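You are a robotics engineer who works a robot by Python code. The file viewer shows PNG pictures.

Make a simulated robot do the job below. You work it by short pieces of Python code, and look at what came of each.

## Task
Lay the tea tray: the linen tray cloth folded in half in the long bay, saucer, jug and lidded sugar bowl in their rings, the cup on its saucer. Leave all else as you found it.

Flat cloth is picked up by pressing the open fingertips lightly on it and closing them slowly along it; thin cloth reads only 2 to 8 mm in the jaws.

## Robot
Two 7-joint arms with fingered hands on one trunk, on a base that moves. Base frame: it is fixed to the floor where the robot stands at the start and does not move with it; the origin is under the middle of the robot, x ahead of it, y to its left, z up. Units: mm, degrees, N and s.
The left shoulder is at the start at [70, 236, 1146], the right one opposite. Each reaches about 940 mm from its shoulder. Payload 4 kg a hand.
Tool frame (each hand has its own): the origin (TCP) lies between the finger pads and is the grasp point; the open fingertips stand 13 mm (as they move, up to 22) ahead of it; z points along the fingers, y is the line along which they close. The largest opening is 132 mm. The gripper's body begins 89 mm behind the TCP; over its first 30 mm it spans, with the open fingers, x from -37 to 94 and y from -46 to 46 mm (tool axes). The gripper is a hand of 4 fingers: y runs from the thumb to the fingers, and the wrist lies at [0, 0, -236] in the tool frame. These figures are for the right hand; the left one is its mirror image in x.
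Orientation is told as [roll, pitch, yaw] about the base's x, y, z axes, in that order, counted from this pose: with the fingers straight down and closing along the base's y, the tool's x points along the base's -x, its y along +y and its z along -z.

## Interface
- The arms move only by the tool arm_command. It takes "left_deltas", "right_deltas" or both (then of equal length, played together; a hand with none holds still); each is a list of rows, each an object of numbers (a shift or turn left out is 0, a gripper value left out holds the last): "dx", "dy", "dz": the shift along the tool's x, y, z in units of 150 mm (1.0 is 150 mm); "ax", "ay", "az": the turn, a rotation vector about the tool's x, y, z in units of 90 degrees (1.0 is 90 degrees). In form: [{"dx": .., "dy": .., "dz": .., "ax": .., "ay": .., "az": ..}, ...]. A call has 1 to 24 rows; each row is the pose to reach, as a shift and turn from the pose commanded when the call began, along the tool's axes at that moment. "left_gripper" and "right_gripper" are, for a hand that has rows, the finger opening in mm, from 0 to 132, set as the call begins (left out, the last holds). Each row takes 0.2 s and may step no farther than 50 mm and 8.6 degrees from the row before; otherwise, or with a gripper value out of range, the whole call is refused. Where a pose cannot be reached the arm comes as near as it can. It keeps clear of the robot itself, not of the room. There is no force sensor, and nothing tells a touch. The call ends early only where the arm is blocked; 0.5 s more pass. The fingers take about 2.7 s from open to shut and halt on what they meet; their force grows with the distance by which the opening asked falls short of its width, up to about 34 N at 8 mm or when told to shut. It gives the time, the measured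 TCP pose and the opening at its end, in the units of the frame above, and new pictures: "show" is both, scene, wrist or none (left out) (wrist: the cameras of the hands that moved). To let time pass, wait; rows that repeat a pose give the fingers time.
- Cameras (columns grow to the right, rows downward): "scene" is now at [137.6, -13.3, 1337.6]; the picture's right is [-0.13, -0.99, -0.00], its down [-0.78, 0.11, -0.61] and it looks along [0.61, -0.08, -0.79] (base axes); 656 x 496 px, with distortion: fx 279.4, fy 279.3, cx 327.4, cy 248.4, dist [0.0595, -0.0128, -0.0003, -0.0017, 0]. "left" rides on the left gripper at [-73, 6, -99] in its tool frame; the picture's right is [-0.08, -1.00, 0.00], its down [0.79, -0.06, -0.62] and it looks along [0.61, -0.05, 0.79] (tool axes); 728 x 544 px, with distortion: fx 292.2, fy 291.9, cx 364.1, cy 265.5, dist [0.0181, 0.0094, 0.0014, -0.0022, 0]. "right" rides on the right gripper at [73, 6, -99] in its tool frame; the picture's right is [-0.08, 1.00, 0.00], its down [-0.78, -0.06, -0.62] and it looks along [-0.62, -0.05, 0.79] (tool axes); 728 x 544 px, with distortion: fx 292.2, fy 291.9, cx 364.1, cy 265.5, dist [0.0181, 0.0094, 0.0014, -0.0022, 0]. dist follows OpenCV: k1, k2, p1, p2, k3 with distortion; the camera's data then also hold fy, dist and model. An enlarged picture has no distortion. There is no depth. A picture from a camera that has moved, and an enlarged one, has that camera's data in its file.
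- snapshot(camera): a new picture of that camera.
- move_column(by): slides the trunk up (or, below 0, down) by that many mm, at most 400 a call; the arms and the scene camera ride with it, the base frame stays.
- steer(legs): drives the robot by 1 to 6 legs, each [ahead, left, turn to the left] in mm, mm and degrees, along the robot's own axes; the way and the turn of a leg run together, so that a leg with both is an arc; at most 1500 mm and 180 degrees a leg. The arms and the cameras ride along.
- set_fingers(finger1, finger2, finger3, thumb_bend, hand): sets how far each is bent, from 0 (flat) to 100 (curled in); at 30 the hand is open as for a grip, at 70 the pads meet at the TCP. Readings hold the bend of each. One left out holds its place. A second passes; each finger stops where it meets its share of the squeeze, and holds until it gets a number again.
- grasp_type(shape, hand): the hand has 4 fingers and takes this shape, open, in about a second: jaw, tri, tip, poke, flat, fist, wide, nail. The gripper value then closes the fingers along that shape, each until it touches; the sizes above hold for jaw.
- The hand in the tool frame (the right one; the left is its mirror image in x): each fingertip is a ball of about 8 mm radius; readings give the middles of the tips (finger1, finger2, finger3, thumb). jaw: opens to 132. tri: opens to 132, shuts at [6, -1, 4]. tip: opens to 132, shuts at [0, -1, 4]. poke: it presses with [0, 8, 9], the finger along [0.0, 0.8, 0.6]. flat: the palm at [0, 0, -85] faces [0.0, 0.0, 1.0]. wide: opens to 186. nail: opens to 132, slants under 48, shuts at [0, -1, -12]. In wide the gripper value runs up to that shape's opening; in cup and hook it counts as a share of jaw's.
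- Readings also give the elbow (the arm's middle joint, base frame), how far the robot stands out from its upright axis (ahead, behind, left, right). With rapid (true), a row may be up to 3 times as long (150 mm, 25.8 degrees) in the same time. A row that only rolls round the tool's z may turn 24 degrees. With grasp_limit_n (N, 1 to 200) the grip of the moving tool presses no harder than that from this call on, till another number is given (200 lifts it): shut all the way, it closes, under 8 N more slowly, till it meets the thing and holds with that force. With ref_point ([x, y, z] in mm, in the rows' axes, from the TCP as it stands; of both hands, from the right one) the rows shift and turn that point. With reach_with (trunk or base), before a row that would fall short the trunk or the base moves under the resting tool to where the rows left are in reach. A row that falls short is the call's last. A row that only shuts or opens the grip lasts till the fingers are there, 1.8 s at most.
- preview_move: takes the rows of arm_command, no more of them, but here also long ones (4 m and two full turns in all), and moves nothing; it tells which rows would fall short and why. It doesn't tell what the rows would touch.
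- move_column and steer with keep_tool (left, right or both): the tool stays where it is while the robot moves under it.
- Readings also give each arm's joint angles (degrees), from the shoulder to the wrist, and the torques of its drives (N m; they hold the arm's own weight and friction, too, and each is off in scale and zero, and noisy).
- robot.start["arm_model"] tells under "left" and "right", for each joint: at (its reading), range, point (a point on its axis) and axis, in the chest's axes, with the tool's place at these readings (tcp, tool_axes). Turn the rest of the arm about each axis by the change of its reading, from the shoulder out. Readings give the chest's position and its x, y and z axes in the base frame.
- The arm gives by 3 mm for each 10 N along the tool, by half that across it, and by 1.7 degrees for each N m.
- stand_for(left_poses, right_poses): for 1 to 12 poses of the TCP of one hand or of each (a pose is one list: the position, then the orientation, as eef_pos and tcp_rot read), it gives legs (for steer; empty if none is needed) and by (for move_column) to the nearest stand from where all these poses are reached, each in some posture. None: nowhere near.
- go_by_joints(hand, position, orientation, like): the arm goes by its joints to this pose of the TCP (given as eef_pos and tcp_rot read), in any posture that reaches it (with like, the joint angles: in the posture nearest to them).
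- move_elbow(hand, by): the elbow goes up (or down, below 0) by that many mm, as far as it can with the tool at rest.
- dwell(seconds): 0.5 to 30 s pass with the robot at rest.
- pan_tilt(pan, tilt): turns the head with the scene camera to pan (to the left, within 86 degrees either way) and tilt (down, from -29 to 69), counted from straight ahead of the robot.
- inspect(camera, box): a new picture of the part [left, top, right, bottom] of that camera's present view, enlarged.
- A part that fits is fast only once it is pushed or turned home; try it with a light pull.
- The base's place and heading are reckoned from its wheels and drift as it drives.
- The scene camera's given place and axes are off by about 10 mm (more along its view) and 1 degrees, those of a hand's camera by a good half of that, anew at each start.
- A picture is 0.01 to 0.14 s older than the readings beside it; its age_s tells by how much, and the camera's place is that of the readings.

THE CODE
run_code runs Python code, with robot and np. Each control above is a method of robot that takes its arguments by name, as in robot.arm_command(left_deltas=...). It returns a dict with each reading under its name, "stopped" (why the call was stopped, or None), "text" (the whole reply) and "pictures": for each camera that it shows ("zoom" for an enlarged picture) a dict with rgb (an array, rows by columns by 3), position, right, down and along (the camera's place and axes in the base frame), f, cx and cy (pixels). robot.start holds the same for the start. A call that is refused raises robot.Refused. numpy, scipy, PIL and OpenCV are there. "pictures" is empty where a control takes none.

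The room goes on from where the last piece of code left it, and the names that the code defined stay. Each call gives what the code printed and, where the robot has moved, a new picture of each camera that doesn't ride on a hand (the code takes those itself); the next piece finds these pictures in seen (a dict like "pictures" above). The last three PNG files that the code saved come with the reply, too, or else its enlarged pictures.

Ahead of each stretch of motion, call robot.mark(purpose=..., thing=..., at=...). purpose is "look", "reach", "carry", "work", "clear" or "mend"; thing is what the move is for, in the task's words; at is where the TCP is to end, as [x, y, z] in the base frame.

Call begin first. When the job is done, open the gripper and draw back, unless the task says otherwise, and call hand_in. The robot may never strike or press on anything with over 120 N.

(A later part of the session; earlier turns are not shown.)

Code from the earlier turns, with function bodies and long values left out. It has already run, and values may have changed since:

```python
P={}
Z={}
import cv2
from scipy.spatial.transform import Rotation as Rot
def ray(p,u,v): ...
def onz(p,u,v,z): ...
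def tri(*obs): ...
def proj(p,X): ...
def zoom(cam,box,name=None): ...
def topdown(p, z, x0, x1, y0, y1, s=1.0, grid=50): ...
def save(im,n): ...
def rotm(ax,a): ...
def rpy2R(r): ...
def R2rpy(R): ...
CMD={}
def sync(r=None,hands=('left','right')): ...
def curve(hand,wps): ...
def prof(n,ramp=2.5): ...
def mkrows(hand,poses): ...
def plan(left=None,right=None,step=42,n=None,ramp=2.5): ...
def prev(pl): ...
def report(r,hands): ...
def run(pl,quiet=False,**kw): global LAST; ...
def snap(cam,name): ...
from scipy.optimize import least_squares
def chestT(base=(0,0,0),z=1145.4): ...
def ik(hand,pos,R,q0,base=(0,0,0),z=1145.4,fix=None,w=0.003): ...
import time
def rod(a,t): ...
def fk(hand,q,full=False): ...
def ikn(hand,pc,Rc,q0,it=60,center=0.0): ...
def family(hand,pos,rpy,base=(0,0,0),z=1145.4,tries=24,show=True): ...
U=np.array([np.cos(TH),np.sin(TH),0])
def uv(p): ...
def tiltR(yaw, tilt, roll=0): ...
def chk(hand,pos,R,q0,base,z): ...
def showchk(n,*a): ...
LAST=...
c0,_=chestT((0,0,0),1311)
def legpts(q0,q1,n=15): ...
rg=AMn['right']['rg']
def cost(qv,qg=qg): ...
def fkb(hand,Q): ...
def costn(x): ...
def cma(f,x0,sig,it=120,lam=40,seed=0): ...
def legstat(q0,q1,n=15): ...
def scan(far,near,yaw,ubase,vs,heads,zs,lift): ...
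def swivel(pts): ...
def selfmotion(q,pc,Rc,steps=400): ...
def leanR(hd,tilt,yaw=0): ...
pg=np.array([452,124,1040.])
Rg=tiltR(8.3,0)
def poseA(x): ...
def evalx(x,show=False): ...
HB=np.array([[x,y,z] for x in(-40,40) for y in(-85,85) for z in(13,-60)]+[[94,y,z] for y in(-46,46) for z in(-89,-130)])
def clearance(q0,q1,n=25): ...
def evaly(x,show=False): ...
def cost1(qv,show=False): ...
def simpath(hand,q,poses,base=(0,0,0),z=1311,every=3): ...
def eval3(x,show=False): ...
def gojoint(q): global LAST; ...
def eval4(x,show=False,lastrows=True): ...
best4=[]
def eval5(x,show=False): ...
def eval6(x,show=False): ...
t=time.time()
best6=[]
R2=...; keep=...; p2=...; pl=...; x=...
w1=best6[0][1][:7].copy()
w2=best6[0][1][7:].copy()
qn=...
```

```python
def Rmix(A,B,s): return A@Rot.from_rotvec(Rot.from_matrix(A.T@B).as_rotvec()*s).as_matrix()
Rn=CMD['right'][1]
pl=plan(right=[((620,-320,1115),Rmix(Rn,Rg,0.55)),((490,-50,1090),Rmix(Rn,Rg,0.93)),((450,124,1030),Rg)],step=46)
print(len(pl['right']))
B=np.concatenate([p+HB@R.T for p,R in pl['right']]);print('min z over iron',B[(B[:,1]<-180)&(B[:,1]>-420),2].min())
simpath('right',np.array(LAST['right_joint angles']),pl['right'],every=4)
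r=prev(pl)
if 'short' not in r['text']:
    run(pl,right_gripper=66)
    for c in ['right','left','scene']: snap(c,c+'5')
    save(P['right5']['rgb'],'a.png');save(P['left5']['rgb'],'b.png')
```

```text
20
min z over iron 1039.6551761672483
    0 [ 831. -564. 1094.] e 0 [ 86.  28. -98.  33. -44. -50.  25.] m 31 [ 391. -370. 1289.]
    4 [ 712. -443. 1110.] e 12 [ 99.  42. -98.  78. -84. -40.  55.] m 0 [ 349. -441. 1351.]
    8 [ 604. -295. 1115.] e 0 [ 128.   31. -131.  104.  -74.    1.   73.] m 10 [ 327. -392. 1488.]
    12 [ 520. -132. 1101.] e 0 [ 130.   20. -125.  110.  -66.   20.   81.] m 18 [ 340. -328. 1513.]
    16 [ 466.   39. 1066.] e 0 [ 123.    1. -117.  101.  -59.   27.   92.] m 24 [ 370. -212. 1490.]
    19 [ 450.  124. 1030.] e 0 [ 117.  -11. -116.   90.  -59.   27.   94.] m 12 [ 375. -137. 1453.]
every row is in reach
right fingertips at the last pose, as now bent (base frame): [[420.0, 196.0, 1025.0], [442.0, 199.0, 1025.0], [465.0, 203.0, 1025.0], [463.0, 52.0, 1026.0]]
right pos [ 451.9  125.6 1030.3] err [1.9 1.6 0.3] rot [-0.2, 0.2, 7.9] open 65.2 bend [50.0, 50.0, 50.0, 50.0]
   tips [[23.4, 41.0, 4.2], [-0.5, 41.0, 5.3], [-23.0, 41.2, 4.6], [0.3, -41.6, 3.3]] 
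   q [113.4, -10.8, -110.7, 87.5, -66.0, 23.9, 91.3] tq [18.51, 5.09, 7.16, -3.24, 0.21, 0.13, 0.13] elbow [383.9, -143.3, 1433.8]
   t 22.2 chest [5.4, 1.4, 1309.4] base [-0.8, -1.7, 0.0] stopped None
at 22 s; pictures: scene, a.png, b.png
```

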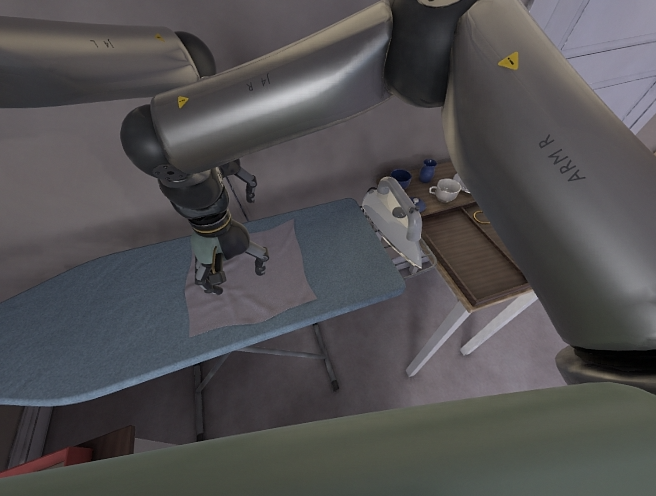

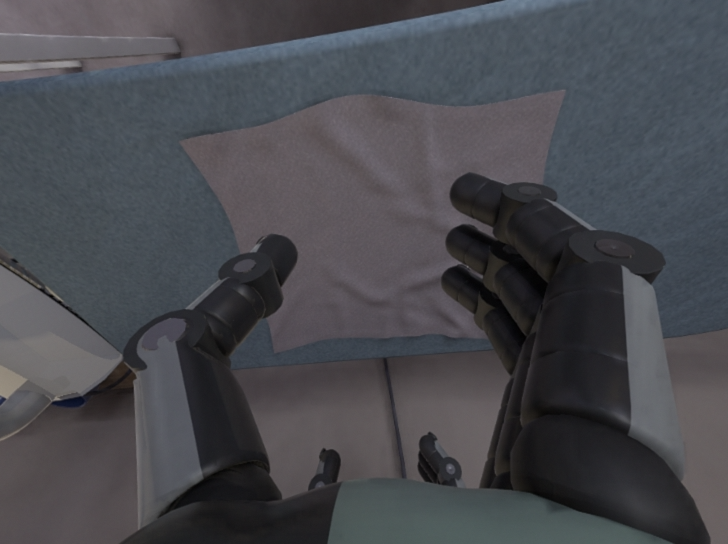

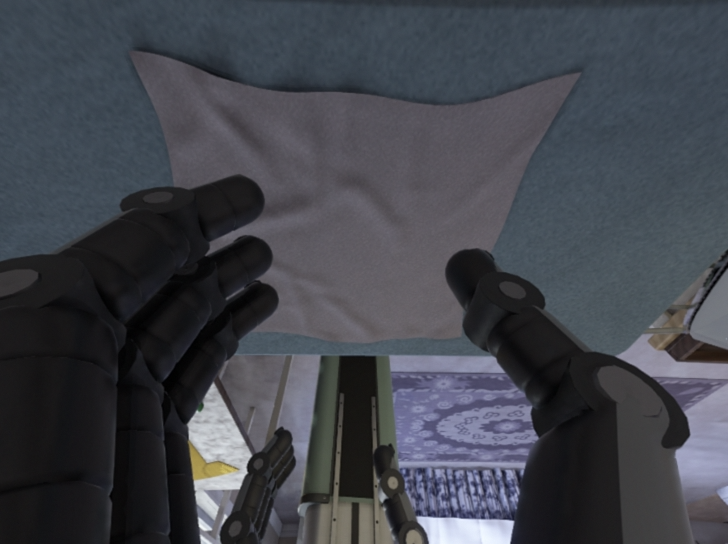

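```python
def tipsw(r,h):
    return np.array(r[h+'_eef_pos'])+np.array(r[h+'_fingertips'])@rpy2R(r[h+'_tcp_rot']).T
def bright(im,g=0.55): return np.clip(255*(im/255.)**g,0,255).astype(np.uint8)
def circ(im,p,X,rad,col=(255,0,0)):
    d=np.array(X)-p['position'];dist=np.linalg.norm(d);n=d/dist
    a=np.cross(n,[0.3,0.2,0.9]);a/=np.linalg.norm(a);b=np.cross(n,a);t=np.linspace(0,2*np.pi,48)
    uvp=proj(p,np.array(X)+rad*(np.outer(np.cos(t),a)+np.outer(np.sin(t),b)))
    if np.abs(uvp).max()<5000 and d@p['along']>0: cv2.polylines(im,[np.round(uvp*8).astype(np.int32)],True,col,1,cv2.LINE_AA,3)
def tipoverlay(p,r,corr=None):
    im=bright(p['rgb']).copy();q=corr(p) if corr else p
    for h in('left','right'):
        for X in tipsw(r,h): circ(im,q,X,8)
    return im
for n,cam,box in [('r5_own','right',[225,150,545,330]),('r5_other','right',[295,415,475,495]),('l5_own','left',[200,160,520,340]),('l5_other','left',[235,410,425,510]),('s5_hands','scene',[175,165,315,315])]:
    z=zoom(cam,box,n);z['cam']=cam;z['rd']=LAST
save(np.vstack([tipoverlay(Z['r5_own'],LAST),tipoverlay(Z['r5_other'],LAST)]),'a.png')
save(np.vstack([tipoverlay(Z['l5_own'],LAST),tipoverlay(Z['l5_other'],LAST)]),'b.png')
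save(tipoverlay(Z['s5_hands'],LAST),'c.png')
for n in ['r5_own','r5_other','l5_own','l5_other','s5_hands']:
    print(n,Z[n]['rgb'].shape,'L',proj(Z[n],tipsw(LAST,'left')).round(),'R',proj(Z[n],tipsw(LAST,'right')).round())
```

```text
r5_own (543, 728, 3) L [[450. 801.]
 [453. 780.]
 [453. 755.]
 [230. 793.]] R [[543. 179.]
 [525. 294.]
 [514. 384.]
 [ 90. 323.]]
r5_other (543, 728, 3) L [[517. 349.]
 [524. 311.]
 [524. 267.]
 [126. 334.]] R [[ 684. -761.]
 [ 651. -556.]
 [ 632. -394.]
 [-124. -503.]]
l5_own (543, 728, 3) L [[142. 143.]
 [155. 257.]
 [172. 346.]
 [592. 290.]] R [[211. 717.]
 [208. 688.]
 [204. 664.]
 [417. 701.]]
l5_other (543, 728, 3) L [[ 103. -747.]
 [ 125. -555.]
 [ 154. -404.]
 [ 865. -499.]] R [[221. 223.]
 [215. 175.]
 [208. 134.]
 [569. 198.]]
s5_hands (502, 656, 3) L [[221. 121.]
 [221. 141.]
 [224. 163.]
 [339. 117.]] R [[230. 434.]
 [230. 400.]
 [228. 368.]
 [371. 367.]]
at 22 s; pictures: a.png, b.png, c.png
```

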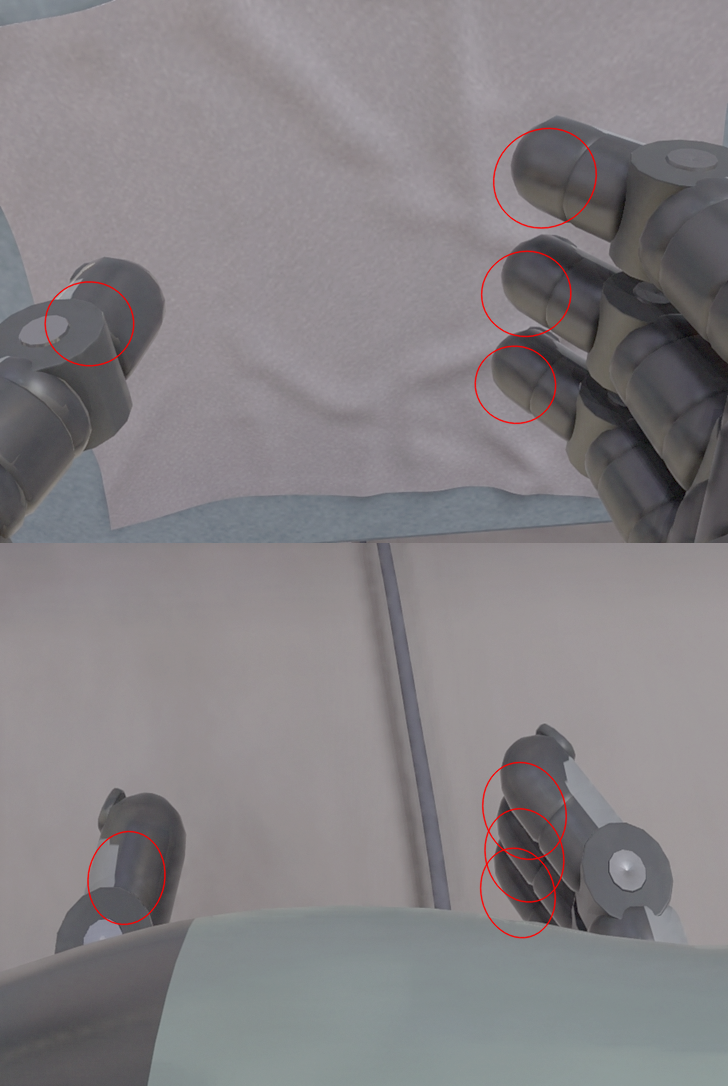

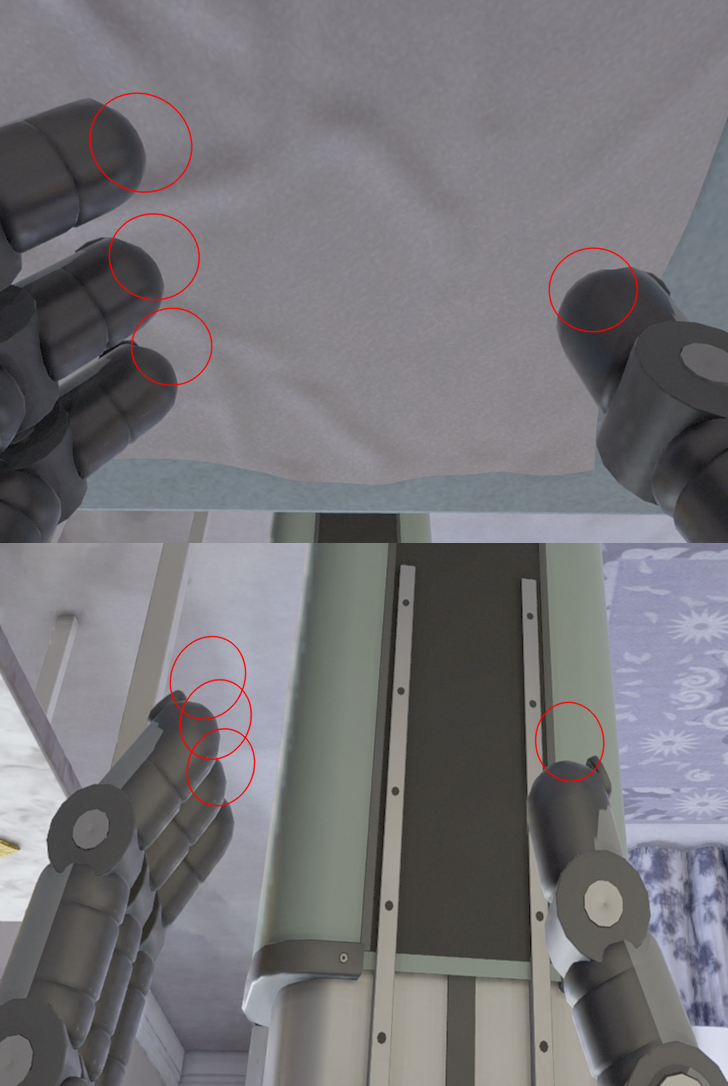

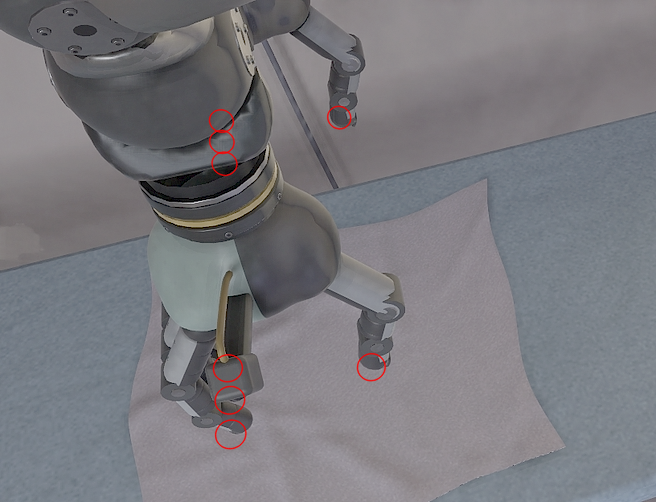

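```python
for k,z in Z.items():
    z.setdefault('cam',{'s':'scene','r':'right','l':'left'}[k[0]])
def clothmask(p):
    im=cv2.GaussianBlur(p['rgb'].astype(np.float32),(0,0),0.7)
    return (im[...,0]-im[...,2])/(im.sum(2)+20)
def refine_corner(p,u,v,win=10,dirv=None):
    m=clothmask(p);s=6
    u0=int(u-win);v0=int(v-win);sub=cv2.resize(m[v0:v0+2*win+1,u0:u0+2*win+1],None,fx=s,fy=s,interpolation=cv2.INTER_CUBIC)
    lo,hi=np.percentile(sub,[30,97]);mk=(sub>lo+0.4*(hi-lo)).astype(np.uint8)
    n,lab,st,cen=cv2.connectedComponentsWithStats(mk);i=1+np.argmax(st[1:,4]);ys,xs=np.nonzero(lab==i)
    d=np.array([win*s+s/2,win*s+s/2])-cen[i];d/=np.linalg.norm(d);j=np.argmax(xs*d[0]+ys*d[1])
    return u0+(xs[j]+.5)/s-.5,v0+(ys[j]+.5)/s-.5
OBS=[]  # (point name or fixed xyz, picture, u, v, sigma in picture px)
cl={'nr':[(Z['s_cloth'],567,324),(Z['s2_cloth'],552,338),(P['left0'],373,156),(P['left1'],371,121),(P['right5'],180,141),(Z['l5_own'],594,471),(Z['s5_hands'],566,448)],
    'nl':[(Z['s_cloth'],104,450),(Z['s2_cloth'],104,471),(P['left1'],172,141),(P['right5'],566,89)],
    'fl':[(Z['s_cloth'],133,144),(Z['s2_cloth'],109,133),(P['left2'],126,52),(P['left5'],130,50)],
    'fr':[(Z['s_cloth'],489,73),(Z['s2_cloth'],469,50),(P['left2'],581,68),(P['left5'],582,72),(Z['r5_own'],112,529),(Z['s5_hands'],486,178)]}
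for n,l in cl.items():
    for p,u,v in l:
        try: a=refine_corner(p,u,v)
        except Exception: a=(u,v)
        print(n,p['cam'],(u,v),np.round(a,1))
        OBS.append(('c'+n,p,u-0.3,v-0.3,max(0.8,p['f']/600)))
rd=LAST
def tipw(h,i,r=rd):
    sx=1 if h=='right' else -1
    t=np.array([[23*sx,41,5],[0,41,5],[-23*sx,41,5],[0,-42.5,4]][i])
    return np.array(r[h+'_eef_pos'])+rpy2R(r[h+'_tcp_rot'])@t
for i,a in enumerate([(562,168),(546,279),(531,370),(120,301)]): OBS.append((tipw('right',i),Z['r5_own'],*a,5))
for i,a in enumerate([(95,150),(118,282),(137,383),(603,313)]): OBS.append((tipw('left',i),Z['l5_own'],*a,5))
OBS+=[(tipw('left',2),Z['r5_other'],544,240,7),(tipw('left',3),Z['r5_other'],146,297,7),(tipw('right',2),Z['l5_other'],183,198,7),(tipw('right',3),Z['l5_other'],564,259,7)]
OBS+=[(tipw('right',3),Z['s5_hands'],373,355,4),(tipw('right',0),Z['s5_hands'],238,419,4),(tipw('left',3),Z['s5_hands'],340,116,4)]
for n,l in {'tnr':[('s_tray',611,338),('r_tray',65,206)],'tfr':[('s_tray',359,155),('r_tray',243,447),('s2_iron',632,167),('r3_tray',107,41),('r1_items',4,226)],'tfl':[('r_tray',646,391),('r3_tray',85,492),('r1_items',642,111)],
            'big':[('s_tray',455,313),('r_tray',244,246)],'mid':[('s_tray',385,226),('r_tray',258,358),('r3_tray',236,110.5)],'small':[('s_tray',299,218),('r_tray',363,372),('s2_iron',548,260),('r3_tray',186,208),('r1_items',197,88)],
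            'tabfr':[('s_items',420,114),('r_items',119,352),('s2_iron',460,38),('r1_items',116,412)],'knob':[('s2_iron',294,195),('r1_items',562,207),('r_bowl',481,190),('r3_tray',16,424)]}.items():
    for k,u,v in l: OBS.append((n,Z[k],u,v,max(1.2,Z[k]['f']/500)))
CAL={c:np.zeros(6) for c in('left','right','scene')}
def corr(p,cal=None):
    c=(cal or CAL)[p['cam']];A=np.stack([p['right'],p['down'],p['along']],1)
    u_,s_,vt=np.linalg.svd(A);A=u_@vt
    q=dict(p);q['position']=np.array(p['position'])+A@c[:3];A2=A@cv2.Rodrigues(np.radians(c[3:6]))[0]
    q['right'],q['down'],q['along']=A2.T;return q
def bundle(OBS,verbose=True,posesig=(0.7,0.12),prior=None):
    names=sorted({o[0] for o in OBS if isinstance(o[0],str)})
    X0=[tri(*[(corr(o[1]),o[2],o[3]) for o in OBS if isinstance(o[0],str) and o[0]==n])[0] for n in names]
    keyf=lambda p:(p['cam'],)+tuple(np.round(p['position'],1))
    views=sorted({keyf(o[1]) for o in OBS});cams=['left','right','scene']
    def unpack(x): return {c:x[6*i:6*i+6] for i,c in enumerate(cams)},x[18:18+6*len(views)].reshape(-1,6),x[18+6*len(views):].reshape(-1,3)
    def res(x):
        cal,dv,X=unpack(x);r=[]
        for n,p,u,v,s in OBS:
            own=not isinstance(n,str) and np.linalg.norm(n-p['position'])<170
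            q=corr(p,{p['cam']:cal[p['cam']]+(0 if own else dv[views.index(keyf(p))])})
            r.append((proj(q,X[names.index(n)] if isinstance(n,str) else n)[0]-[u,v])/s)
        for c in cams:
            r.append(cal[c]/(np.array([8,8,12,1,1,1.]) if c=='scene' else np.array([5,5,7,.7,.7,.7])))
        r.append((dv/np.array([posesig[0]]*3+[posesig[1]]*3)).ravel())
        return np.concatenate(r)
    x0=np.r_[np.concatenate([CAL[c] for c in cams]),np.zeros(6*len(views)),np.ravel(X0)]
    s=least_squares(res,x0,loss='soft_l1',f_scale=2,max_nfev=25);cal,dv,X=unpack(s.x)
    sd=np.sqrt(np.diag(np.linalg.inv(s.jac.T@s.jac)));_,_,SX=unpack(sd)
    if verbose:
        for i,c in enumerate(cams): print(c,np.round(cal[c],2).tolist(),'sd',np.round(sd[6*i:6*i+6],2).tolist())
        for n,x,e in zip(names,X,SX): print(n,x,e)
        rr=res(s.x)[:2*len(OBS)].reshape(-1,2);print('rms',np.sqrt((rr**2).mean()))
        for o,e in zip(OBS,rr):
            if np.abs(e).max()>2: print('  big',o[0],o[1]['cam'],o[2:4],e)
    return cal,dict(zip(names,X))
CAL,PT=bundle(OBS)
```

```text
nr scene (567, 324) [566.2 323.8]
nr scene (552, 338) [551.8 336.4]
nr left (373, 156) [372.9 155.8]
nr left (371, 121) [369.9 119.2]
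nr right (180, 141) [179.1 140.8]
nr left (594, 471) [593.4 469.4]
nr scene (566, 448) [564.8 446.6]
nl scene (104, 450) [103.2 449.4]
nl scene (104, 471) [103.4 469.9]
nl left (172, 141) [171.4 139.9]
nl right (566, 89) [564.9  89.6]
fl scene (133, 144) [132.4 144.4]
fl scene (109, 133) [108.2 133.2]
fl left (126, 52) [125.2  51.6]
fl left (130, 50) [129.2  50.4]
fr scene (489, 73) [487.6  73.1]
fr scene (469, 50) [468.6  49.9]
fr left (581, 68) [579.2  68.8]
fr left (582, 72) [580.8  72.1]
fr right (112, 529) [111.1 529.2]
fr scene (486, 178) [486.4 178.2]
left [0.2, -4.89, 14.63, 0.05, 0.36, -0.03] sd [0.8, 0.68, 1.01, 0.23, 0.22, 0.2]
right [-4.91, 2.97, -4.25, -0.11, 0.0, -0.41] sd [0.66, 0.65, 1.01, 0.14, 0.13, 0.18]
scene [5.85, 6.72, -20.41, 0.13, -0.19, 0.0] sd [2.91, 2.58, 2.58, 0.21, 0.23, 0.14]
big [ 557.5 -708.6  814.5] [3.7 1.8 4.2]
cfl [685.2 308.1 884.5] [1.1 1.4 1.8]
cfr [743.3  11.7 880.7] [1.3 1.  1.2]
cnl [400.1 267.7 878.2] [1.2 1.9 2.8]
cnr [456.4 -30.3 880.9] [0.9 1.  1.4]
knob [ 819.8 -421.   833.7] [3.6 2.  3. ]
mid [ 696.7 -717.5  815.9] [3.6 1.6 3.6]
small [ 725.3 -628.1  814.8] [3.2 1.5 3.2]
tabfr [1073.1 -703.9  802.4] [6.2 2.9 4.3]
tfl [ 741.9 -386.8  830.9] [5.1 3.  4.2]
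tfr [ 816.7 -748.4  831.3] [4.3 1.9 3.6]
tnr [ 492.9 -817.3  830.8] [4.4 3.2 5.4]
rms 0.43719387296846945
at 22 s; pictures: none, as the robot has not moved
```

```python
ims=[topdown(corr(p),882,370,780,-70,340,1.5) for p in (Z['s2_cloth'],P['right5'],P['left5'])]
save(np.hstack(ims),'a.png')
def outline(p,z,seed):
    m=clothmask(p);u,v=proj(p,seed)[0].astype(int);cv_=np.median(m[v-8:v+8,u-8:u+8])
    mk=cv2.morphologyEx((m>cv_-0.045).astype(np.uint8),cv2.MORPH_OPEN,np.ones((3,3)))
    n,lab=cv2.connectedComponents(mk);mk=(lab==lab[v,u]).astype(np.uint8)
    c=max(cv2.findContours(mk,cv2.RETR_EXTERNAL,cv2.CHAIN_APPROX_NONE)[0],key=len)[:,0]
    return np.array([onz(p,a,b,z) for a,b in c])
O=outline(corr(Z['s2_cloth']),882,[570,140,882])
idx={n:np.argmin(np.linalg.norm(O-PT['c'+n],axis=1)) for n in('nr','nl','fl','fr')};print(idx,len(O))
from scipy.ndimage import gaussian_filter1d
def edge(a,b):
    i,j=idx[a],idx[b];N=len(O);f=(j-i)%N
    ii=(i+np.arange(f+1))%N if f<N/2 else (i-np.arange(N-f+1))%N
    E=O[ii,:2];Es=gaussian_filter1d(E,4,axis=0,mode='nearest');Es[0]=E[0];Es[-1]=E[-1]
    s=np.r_[0,np.cumsum(np.linalg.norm(np.diff(Es,axis=0),axis=1))];print(a,b,'len',s[-1].round(1),E[0],E[-1])
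    return lambda t:np.array([np.interp(t*s[-1],s,Es[:,k]) for k in(0,1)])
en,ef,er,el_=edge('nr','nl'),edge('fr','fl'),edge('nr','fr'),edge('nl','fl')
def coons(a,b): return (1-b)*en(a)+b*ef(a)+(1-a)*er(b)+a*el_(b)-((1-a)*(1-b)*en(0)+a*(1-b)*en(1)+(1-a)*b*ef(0)+a*b*ef(1))
for b in (0,0.12,0.25,0.5,0.75,0.88,1): print(b,coons(0.5,b),'R',er(b),'L',el_(b),'w',np.linalg.norm(er(b)-el_(b)).round())
```

```text
{'nr': np.int64(1142), 'nl': np.int64(691), 'fl': np.int64(358), 'fr': np.int64(1427)} 1431
nr nl len 306.1 [456.1 -30.3] [400.4 266.6]
fr fl len 308.2 [740.4  11.7] [685.3 308.4]
nr fr len 290.0 [456.1 -30.3] [740.4  11.7]
nl fl len 290.5 [400.4 266.6] [685.3 308.4]
0 [411.3 115.4] R [456.1 -30.3] L [400.4 266.6] w 302.0
0.12 [444.7 124.6] R [488.3 -17.4] L [434.8 272. ] w 294.0
0.25 [481.1 134.9] R [524.4  -6.6] L [471.2 282.1] w 294.0
0.5 [552.5 145.8] R [596.7  -2. ] L [541.3 299.5] w 307.0
0.75 [624.8 150.5] R [668.1  10.1] L [613.8 297.1] w 292.0
0.88 [662.4 153.8] R [705.6  13.1] L [651.3 300.8] w 293.0
1 [696.9 156.9] R [740.4  11.7] L [685.3 308.4] w 302.0
at 22 s; pictures: a.png
```

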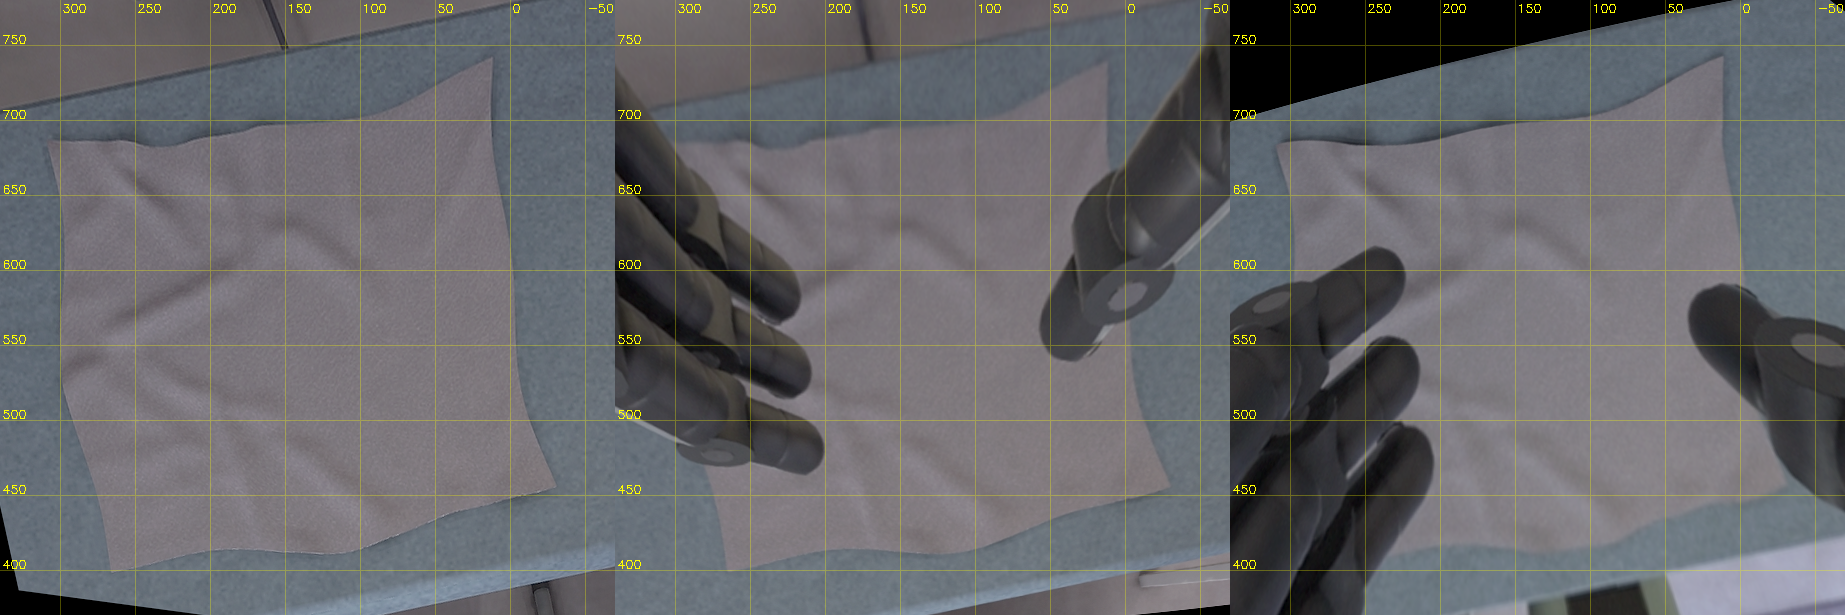

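```python
sync()
robot.mark(purpose='reach',thing='linen tray cloth',at=[447,126,893])
PN=np.array([447,126.5,0.]);PF=np.array([661,155.5,0.]);Rc=tiltR(8.3,0);EZ=np.array([0,0,1.])
pl=plan(left=[(PF+EZ*899,Rc)],right=[(PN+EZ*899,Rc)],step=32)
r=prev(pl)
if 'short' not in r['text']:
    run(pl)
    for c in ['right','left','scene']: snap(c,c+'6')
    save(bright(P['right6']['rgb'],.7),'a.png');save(bright(P['left6']['rgb'],.7),'b.png')
```

```text
every row is in reach
left fingertips at the last pose, as now bent (base frame): [[679.0, 199.0, 896.0], [656.0, 196.0, 896.0], [633.0, 193.0, 896.0], [668.0, 114.0, 897.0]]
right fingertips at the last pose, as now bent (base frame): [[419.0, 164.0, 894.0], [442.0, 168.0, 894.0], [465.0, 171.0, 894.0], [454.0, 86.0, 896.0]]
left pos [660.4 155.5 901.6] err [-0.6  0.   2.6] rot [0.1, -0.1, 8.4] open 65.7 bend [50.0, 50.0, 50.0, 50.0]
   tips [[-22.8, 39.7, 5.2], [-0.2, 40.2, 4.9], [22.3, 39.4, 5.1], [-0.1, -42.8, 3.5]] 
   q [94.9, 11.0, -125.8, 57.7, -61.8, 21.7, -120.8] tq [24.01, 0.29, 5.24, -3.21, -0.03, -0.15, -0.09] elbow [416.5, 276.1, 1323.4]
right pos [446.7 125.6 899.9] err [-0.3 -0.9  0.9] rot [0.1, 0.2, 8.4] open 65.2 bend [50.0, 50.0, 50.0, 50.0]
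   tips [[23.4, 41.0, 4.2], [-0.5, 41.0, 5.3], [-23.0, 41.2, 4.6], [0.3, -41.6, 3.3]] 
   q [98.9, -14.1, -119.8, 82.7, -59.1, 12.3, 89.6] tq [19.94, 1.88, 7.06, -2.38, 0.15, 0.23, 0.14] elbow [400.0, -122.3, 1348.1]
   t 24.6 chest [5.7, 2.0, 1310.9] base [-0.8, -1.7, 0.0] stopped None
at 25 s; pictures: scene, a.png, b.png
```

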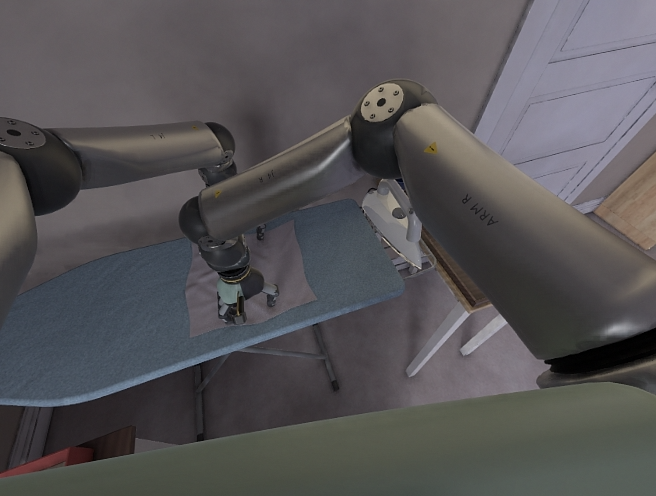

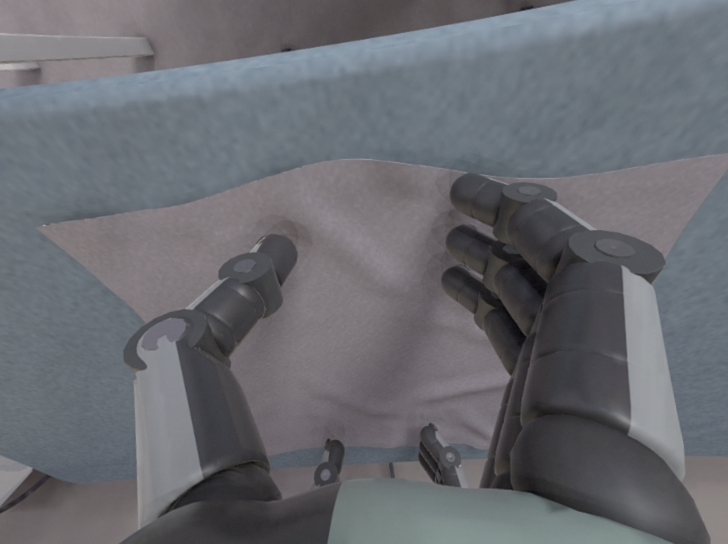

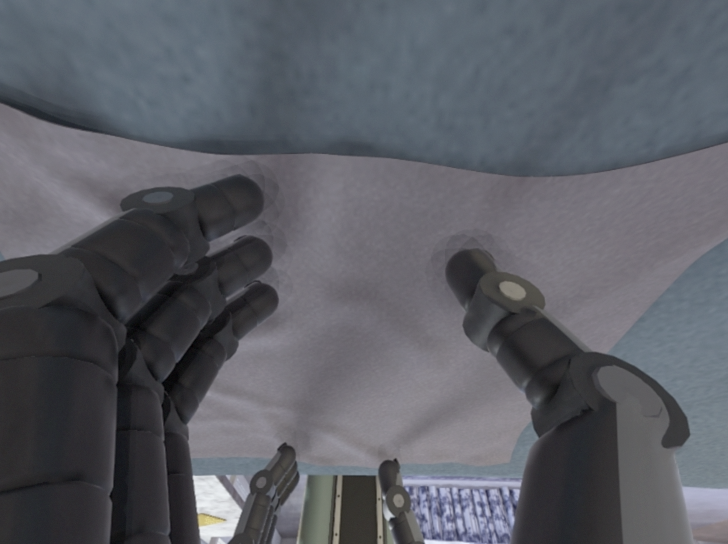

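```python
def patch(p,x0,x1,y0,y1,z,s=1.5):
    im=topdown(p,z,x0,x1,y0,y1,s,grid=0).astype(np.float32).mean(2)
    return cv2.GaussianBlur(im,(0,0),1.2)-cv2.GaussianBlur(im,(0,0),6)
def sweep(pa_,pb_,x0,x1,y0,y1,zs):
    out=[]
    for z in zs:
        a=patch(corr(pa_),x0-6,x1+6,y0-6,y1+6,z);b=patch(corr(pb_),x0,x1,y0,y1,z)
        m=cv2.matchTemplate(a,b,cv2.TM_CCOEFF_NORMED);i=np.unravel_index(m.argmax(),m.shape)
        out.append((z,round(float(m.max()),2),round((i[0]-9)/1.5,1),round((i[1]-9)/1.5,1)))
    return out
print('board near',sweep(P['right5'],P['right6'],385,405,70,190,range(872,890,2)))
print('cloth near',sweep(P['right5'],P['right6'],425,500,100,150,range(874,892,2)))
print('board far',sweep(P['left5'],P['left6'],708,735,100,220,range(872,890,2)))
print('cloth far',sweep(P['left5'],P['left6'],610,690,128,178,range(874,892,2)))
OBS.append(('cnr',P['right6'],37.5,228.5,1.0))
CAL,PT=bundle(OBS)
```

```text
board near [(872, 0.74, np.float64(2.7), np.float64(0.7)), (874, 0.76, np.float64(2.7), np.float64(0.7)), (876, 0.79, np.float64(2.0), np.float64(0.7)), (878, 0.81, np.float64(2.0), np.float64(0.7)), (880, 0.81, np.float64(2.0), np.float64(0.7)), (882, 0.8, np.float64(1.3), np.float64(0.7)), (884, 0.77, np.float64(1.3), np.float64(0.7)), (886, 0.73, np.float64(1.3), np.float64(0.0)), (888, 0.68, np.float64(0.7), np.float64(0.7))]
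cloth near [(874, 0.76, np.float64(4.0), np.float64(0.7)), (876, 0.79, np.float64(3.3), np.float64(0.7)), (878, 0.8, np.float64(2.7), np.float64(0.7)), (880, 0.8, np.float64(2.0), np.float64(0.7)), (882, 0.78, np.float64(1.3), np.float64(0.7)), (884, 0.75, np.float64(0.0), np.float64(0.7)), (886, 0.72, np.float64(-0.7), np.float64(0.0)), (888, 0.68, np.float64(-1.3), np.float64(0.0)), (890, 0.65, np.float64(-2.7), np.float64(0.0))]
board far [(872, 0.58, np.float64(-6.0), np.float64(-6.0)), (874, 0.58, np.float64(-6.0), np.float64(-6.0)), (876, 0.58, np.float64(-6.0), np.float64(-6.0)), (878, 0.57, np.float64(-6.0), np.float64(-6.0)), (880, 0.57, np.float64(-6.0), np.float64(-6.0)), (882, 0.57, np.float64(-6.0), np.float64(-6.0)), (884, 0.57, np.float64(-6.0), np.float64(-6.0)), (886, 0.56, np.float64(-6.0), np.float64(-6.0)), (888, 0.56, np.float64(-6.0), np.float64(-6.0))]
cloth far [(874, 0.49, np.float64(-3.3), np.float64(0.7)), (876, 0.56, np.float64(-2.0), np.float64(1.3)), (878, 0.65, np.float64(-1.3), np.float64(1.3)), (880, 0.73, np.float64(-0.7), np.float64(1.3)), (882, 0.76, np.float64(0.0), np.float64(1.3)), (884, 0.77, np.float64(0.7), np.float64(2.0)), (886, 0.75, np.float64(2.0), np.float64(2.0)), (888, 0.73, np.float64(2.7), np.float64(2.0)), (890, 0.69, np.float64(4.0), np.float64(2.7))]
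left [0.33, -4.73, 14.48, 0.14, 0.31, -0.06] sd [0.79, 0.67, 1.0, 0.22, 0.22, 0.19]
right [-4.96, 2.75, -4.26, -0.15, 0.0, -0.33] sd [0.65, 0.63, 0.96, 0.14, 0.13, 0.17]
scene [5.38, 6.98, -20.11, 0.18, -0.19, 0.03] sd [2.88, 2.58, 2.43, 0.21, 0.23, 0.13]
big [ 558.1 -708.9  813.9] [3.7 1.8 4.2]
cfl [685.6 308.2 885. ] [1.1 1.3 1.7]
cfr [743.6  12.  880.9] [1.2 1.  1.2]
cnl [400.6 268.1 878.3] [1.2 1.8 2.8]
cnr [457.  -29.9 880.8] [0.9 0.9 1.2]
knob [ 820.9 -421.1  833.5] [3.5 2.  3. ]
mid [ 697.5 -717.8  815.3] [3.5 1.6 3.6]
small [ 726.2 -628.4  814.3] [3.1 1.5 3.2]
tabfr [1074.5 -704.7  801.9] [6.2 2.9 4.3]
tfl [ 743.1 -386.7  830.6] [5.  3.  4.2]
tfr [ 817.6 -749.   830.7] [4.3 1.8 3.6]
tnr [ 493.4 -817.8  829.9] [4.4 3.2 5.3]
rms 0.44382444987041914
at 25 s; pictures: none, as the robot has not moved
```

```python
def shift(dl=None,dr=None,n=2,**kw):
    pl={}
    for h,d in(('left',dl),('right',dr)):
        if d is not None: pl[h]=[(CMD[h][0]+np.array(d,float)*s,CMD[h][1]) for s in prof(n,1.5)]
    return run(pl,**kw)
robot.mark(purpose='reach',thing='linen tray cloth',at=[447,126,892])
shift([0,0,-9.5],[0.5,0,-7.8],n=3);
```

```text
left pos [661.  156.5 893.6] err [0.  1.  4.1] rot [0.3, -0.2, 8.1] open 65.7 bend [50.0, 50.0, 50.0, 50.0]
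   tips [[-22.8, 39.7, 5.2], [0.0, 40.5, 5.9], [22.3, 39.4, 5.1], [-0.1, -42.8, 3.5]] 
   q [93.9, 10.4, -126.4, 56.4, -61.2, 21.8, -121.5] tq [22.15, 0.41, 4.11, -2.49, -0.2, -0.2, -0.12] elbow [415.7, 275.4, 1321.6]
right pos [447.6 127.7 893.3] err [0.1 1.2 2.1] rot [0.4, 0.2, 8.5] open 64.9 bend [50.0, 50.0, 50.0, 50.0]
   tips [[22.8, 40.1, 4.5], [-0.5, 41.0, 5.3], [-23.0, 41.2, 4.6], [0.3, -41.6, 3.3]] 
   q [96.3, -13.5, -118.2, 81.2, -61.0, 10.4, 87.4] tq [17.86, 1.93, 5.49, -2.37, 0.27, -0.14, 0.06] elbow [401.4, -129.0, 1337.4]
   t 25.8 chest [3.7, -0.3, 1312.6] base [-0.8, -1.7, 0.0] stopped None
at 26 s; pictures: scene
```

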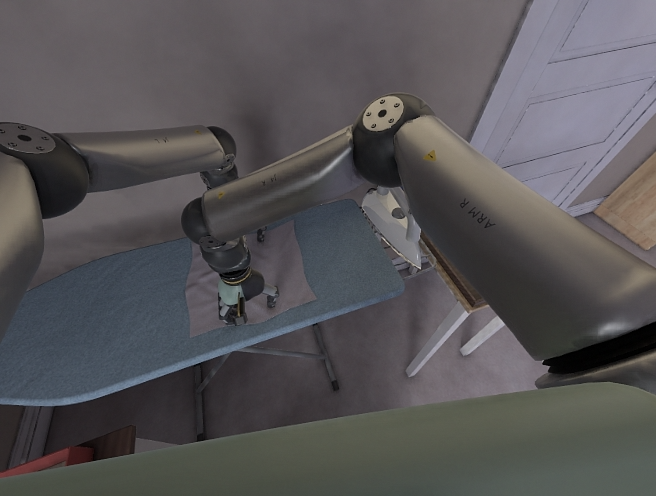

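```python
for c in ['right','left']: snap(c,c+'7')
robot.mark(purpose='work',thing='linen tray cloth',at=[447,126,893])
Rr=Rot.from_rotvec(np.radians(0.45)*np.array([np.cos(.145),np.sin(.145),0])).as_matrix()
pl={h:[(CMD[h][0]+[0,-0.5,-1.0],Rr@CMD[h][1])]*4 for h in('left','right')}
run(pl,left_gripper=40,right_gripper=40,grasp_limit_n=7)
for c in ['right','left','scene']: snap(c,c+'8')
save(bright(np.hstack([P['right7']['rgb'],P['right8']['rgb']]),.7),'a.png');save(bright(np.hstack([P['left7']['rgb'],P['left8']['rgb']]),.7),'b.png')
```

```text
left pos [661.6 157.6 893.6] err [0.6 2.6 5.1] rot [0.8, -0.2, 8.0] open 42.7 bend [58.0, 58.0, 58.0, 57.0]
   tips [[-22.6, 26.8, 4.3], [-0.1, 28.2, 4.6], [23.0, 29.2, 4.4], [0.4, -27.0, 2.0]] 
   q [94.0, 10.2, -126.5, 56.5, -61.4, 21.4, -121.3] tq [21.53, -1.26, 4.69, -2.81, 0.27, 0.05, -0.14] elbow [418.0, 272.8, 1318.8]
right pos [447.7 125.9 892.1] err [ 0.2 -0.1  1.9] rot [0.6, 0.1, 8.4] open 43.2 bend [57.0, 58.0, 58.0, 57.0]
   tips [[23.1, 30.6, 3.9], [0.2, 28.7, 3.6], [-22.6, 28.4, 4.2], [0.3, -28.1, 1.7]] 
   q [96.2, -13.1, -118.2, 81.5, -60.8, 10.1, 87.4] tq [16.5, 0.06, 5.07, -1.58, 0.19, 0.17, 0.19] elbow [400.0, -130.5, 1335.8]
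   t 27.1 chest [3.9, 0.1, 1312.4] base [-0.8, -1.7, 0.0] stopped None
at 28 s; pictures: scene, a.png, b.png
```

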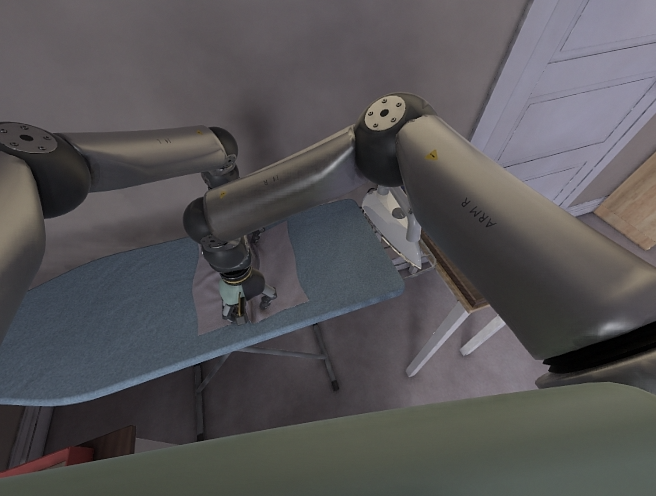

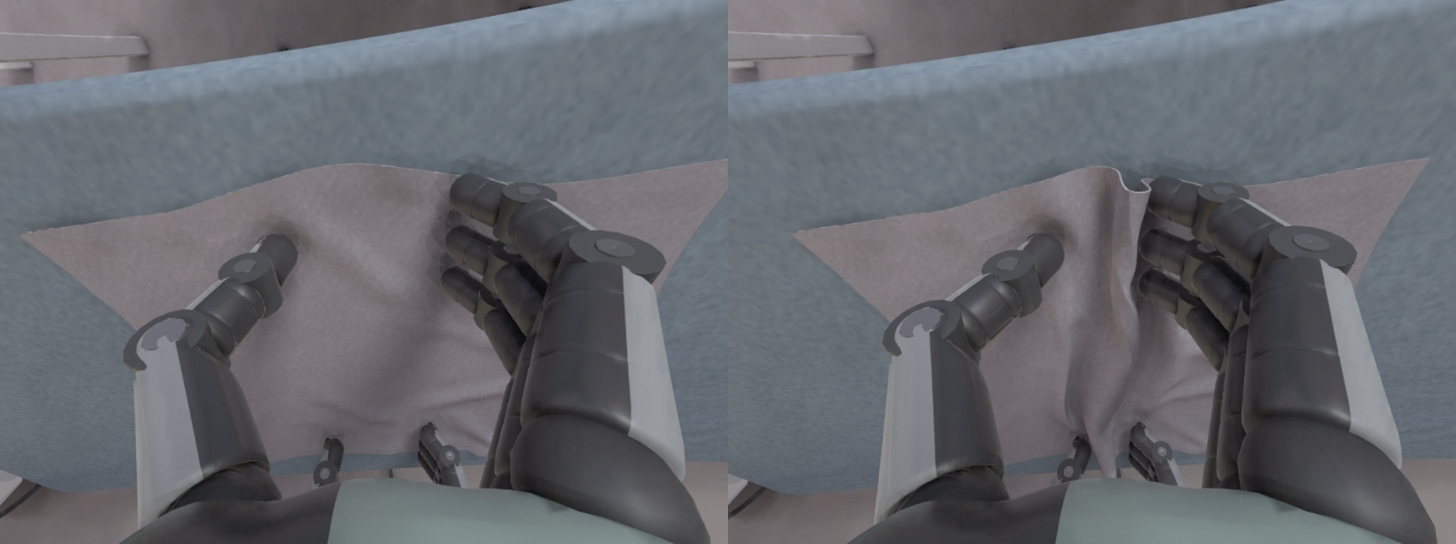

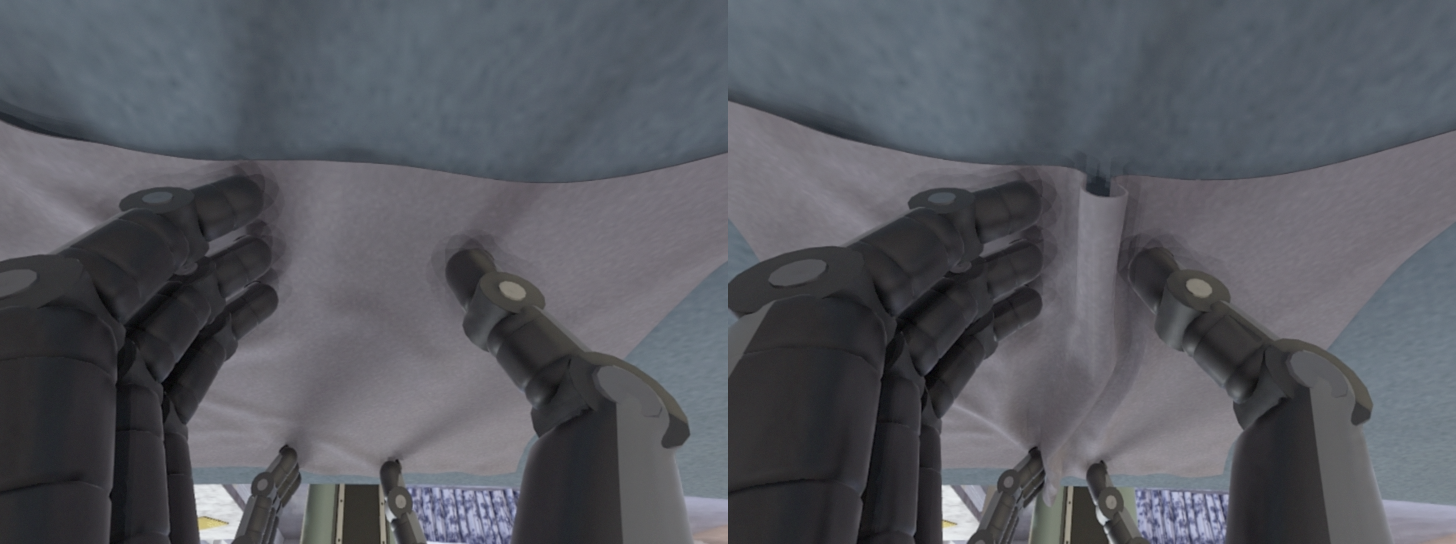

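```python
pl={h:[(CMD[h][0]+[0,0,-0.3 if h=='right' else 0],CMD[h][1])]*7 for h in('left','right')}
run(pl,left_gripper=0,right_gripper=0,grasp_limit_n=20)
for c in ['right','left','scene']: snap(c,c+'9')
save(bright(np.hstack([P['right9']['rgb'],P['left9']['rgb']]),.7),'a.png')
z=zoom('scene',[170,205,335,345],'s9_cloth');z['cam']='scene'
save(topdown(corr(z),882,370,780,-70,340,1.5),'b.png')
```

```text
left pos [661.3 154.4 894.3] err [ 0.3 -0.6  5.8] rot [0.8, -0.2, 8.0] open 4.5 bend [74.0, 68.0, 74.0, 71.0]
   tips [[-22.6, -0.6, 1.0], [-0.7, 11.6, 4.6], [23.4, 0.6, 2.6], [0.7, -4.0, -0.7]] 
   q [93.9, 10.0, -126.5, 56.3, -61.4, 21.5, -121.2] tq [20.9, -0.14, 3.88, -3.15, 0.02, -0.31, -0.13] elbow [417.7, 270.5, 1317.5]
right pos [448.8 129.4 893.8] err [1.3 3.4 3.9] rot [0.6, -0.1, 8.5] open 0.0 bend [72.0, 71.0, 72.0, 68.0]
   tips [[23.3, 4.4, 4.9], [0.5, 3.8, 5.8], [-22.7, 2.8, 5.5], [0.7, -13.1, 2.4]] 
   q [96.3, -13.3, -118.1, 81.3, -60.9, 10.2, 87.4] tq [15.36, 1.68, 3.38, -0.97, -0.53, 0.07, 0.16] elbow [402.3, -128.1, 1334.4]
   t 29.7 chest [3.3, -0.0, 1312.5] base [-0.8, -1.7, 0.0] stopped None
at 30 s; pictures: scene, a.png, b.png
```

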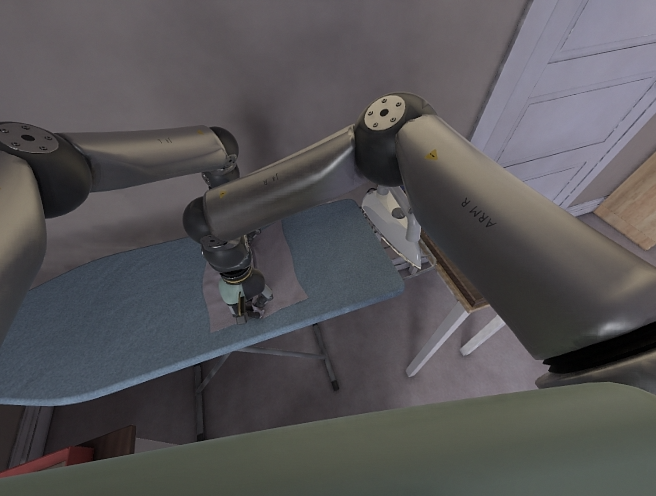

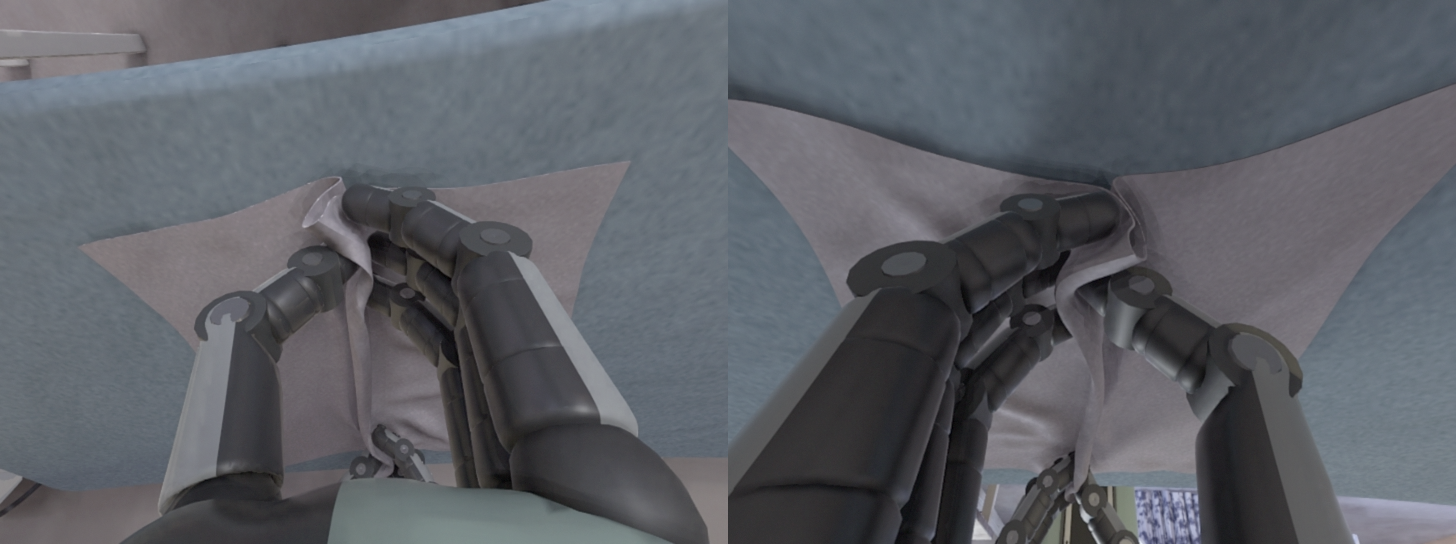

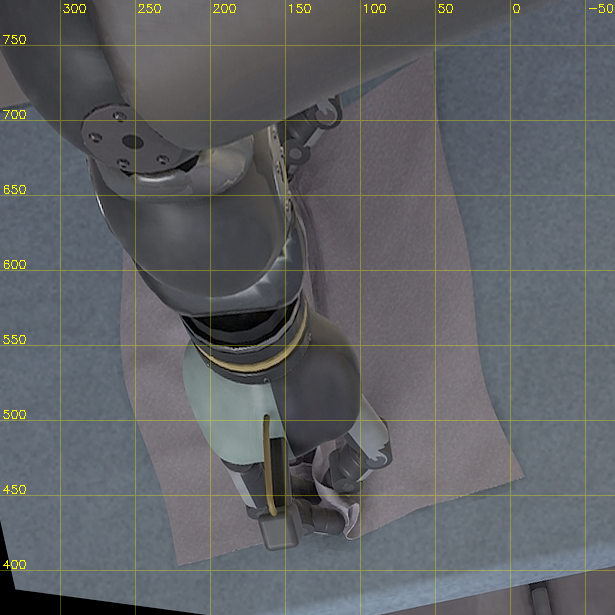

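```python
robot.mark(purpose='carry',thing='linen tray cloth',at=[440,118,1170])
Rc=tiltR(9.5,0);ax_=np.array([np.cos(np.radians(9.5)),np.sin(np.radians(9.5)),0])
cen=np.array([550,140,0.]);half=108.5
pl=plan(left=[(CMD['left'][0]+[0,0,110],tiltR(8.3,0)),(cen+ax_*half+EZ*1168,Rc)],right=[(CMD['right'][0]+[0,0,108],tiltR(8.3,0)),(cen-ax_*half+EZ*1169,Rc)],step=22)
print(len(pl['left']))
r=prev(pl)
if 'short' not in r['text']:
    run(pl)
    for c in ['right','left','scene']: snap(c,c+'10')
    save(bright(np.hstack([P['right10']['rgb'],P['left10']['rgb']]),.7),'a.png')
    z=zoom('scene',[120,100,360,340],'s10');z['cam']='scene';save(bright(z['rgb'],.7),'b.png')
```

```text
15
every row is in reach
left fingertips at the last pose, as now bent (base frame): [[681.0, 159.0, 1169.0], [656.0, 169.0, 1165.0], [635.0, 155.0, 1168.0], [658.0, 153.0, 1170.0]]
right fingertips at the last pose, as now bent (base frame): [[422.0, 113.0, 1168.0], [443.0, 128.0, 1164.0], [467.0, 121.0, 1167.0], [445.0, 113.0, 1166.0]]
left pos [ 656.8  158.4 1171.2] err [-0.2  0.5  3.2] rot [0.4, 0.1, 9.2] open 0.0 bend [76.0, 67.0, 74.0, 73.0]
   tips [[-22.8, -5.4, 1.3], [-0.1, 13.4, 6.9], [22.7, 0.3, 3.5], [-0.4, -2.5, 1.3]] 
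   q [124.2, 7.7, -133.2, 60.9, -75.4, 47.0, -124.8] tq [22.23, 1.73, 3.7, -6.78, 0.59, -1.1, -0.1] elbow [369.1, 259.9, 1491.5]
right pos [ 441.9  123.9 1171.7] err [-1.1  1.8  2.7] rot [0.0, -0.2, 9.6] open 0.0 bend [76.0, 70.0, 75.0, 69.0]
   tips [[22.8, -7.0, -0.5], [0.5, 7.7, 6.0], [-23.9, -5.9, 2.5], [0.6, -8.6, 2.0]] 
   q [128.5, -7.8, -103.8, 87.4, -72.0, 38.5, 87.1] tq [15.84, 5.25, 6.6, -3.42, 0.09, 1.21, 0.23] elbow [341.6, -159.8, 1515.0]
   t 33.9 chest [6.2, 1.4, 1312.1] base [-0.8, -1.7, 0.0] stopped None
at 37 s; pictures: scene, a.png, b.png
```

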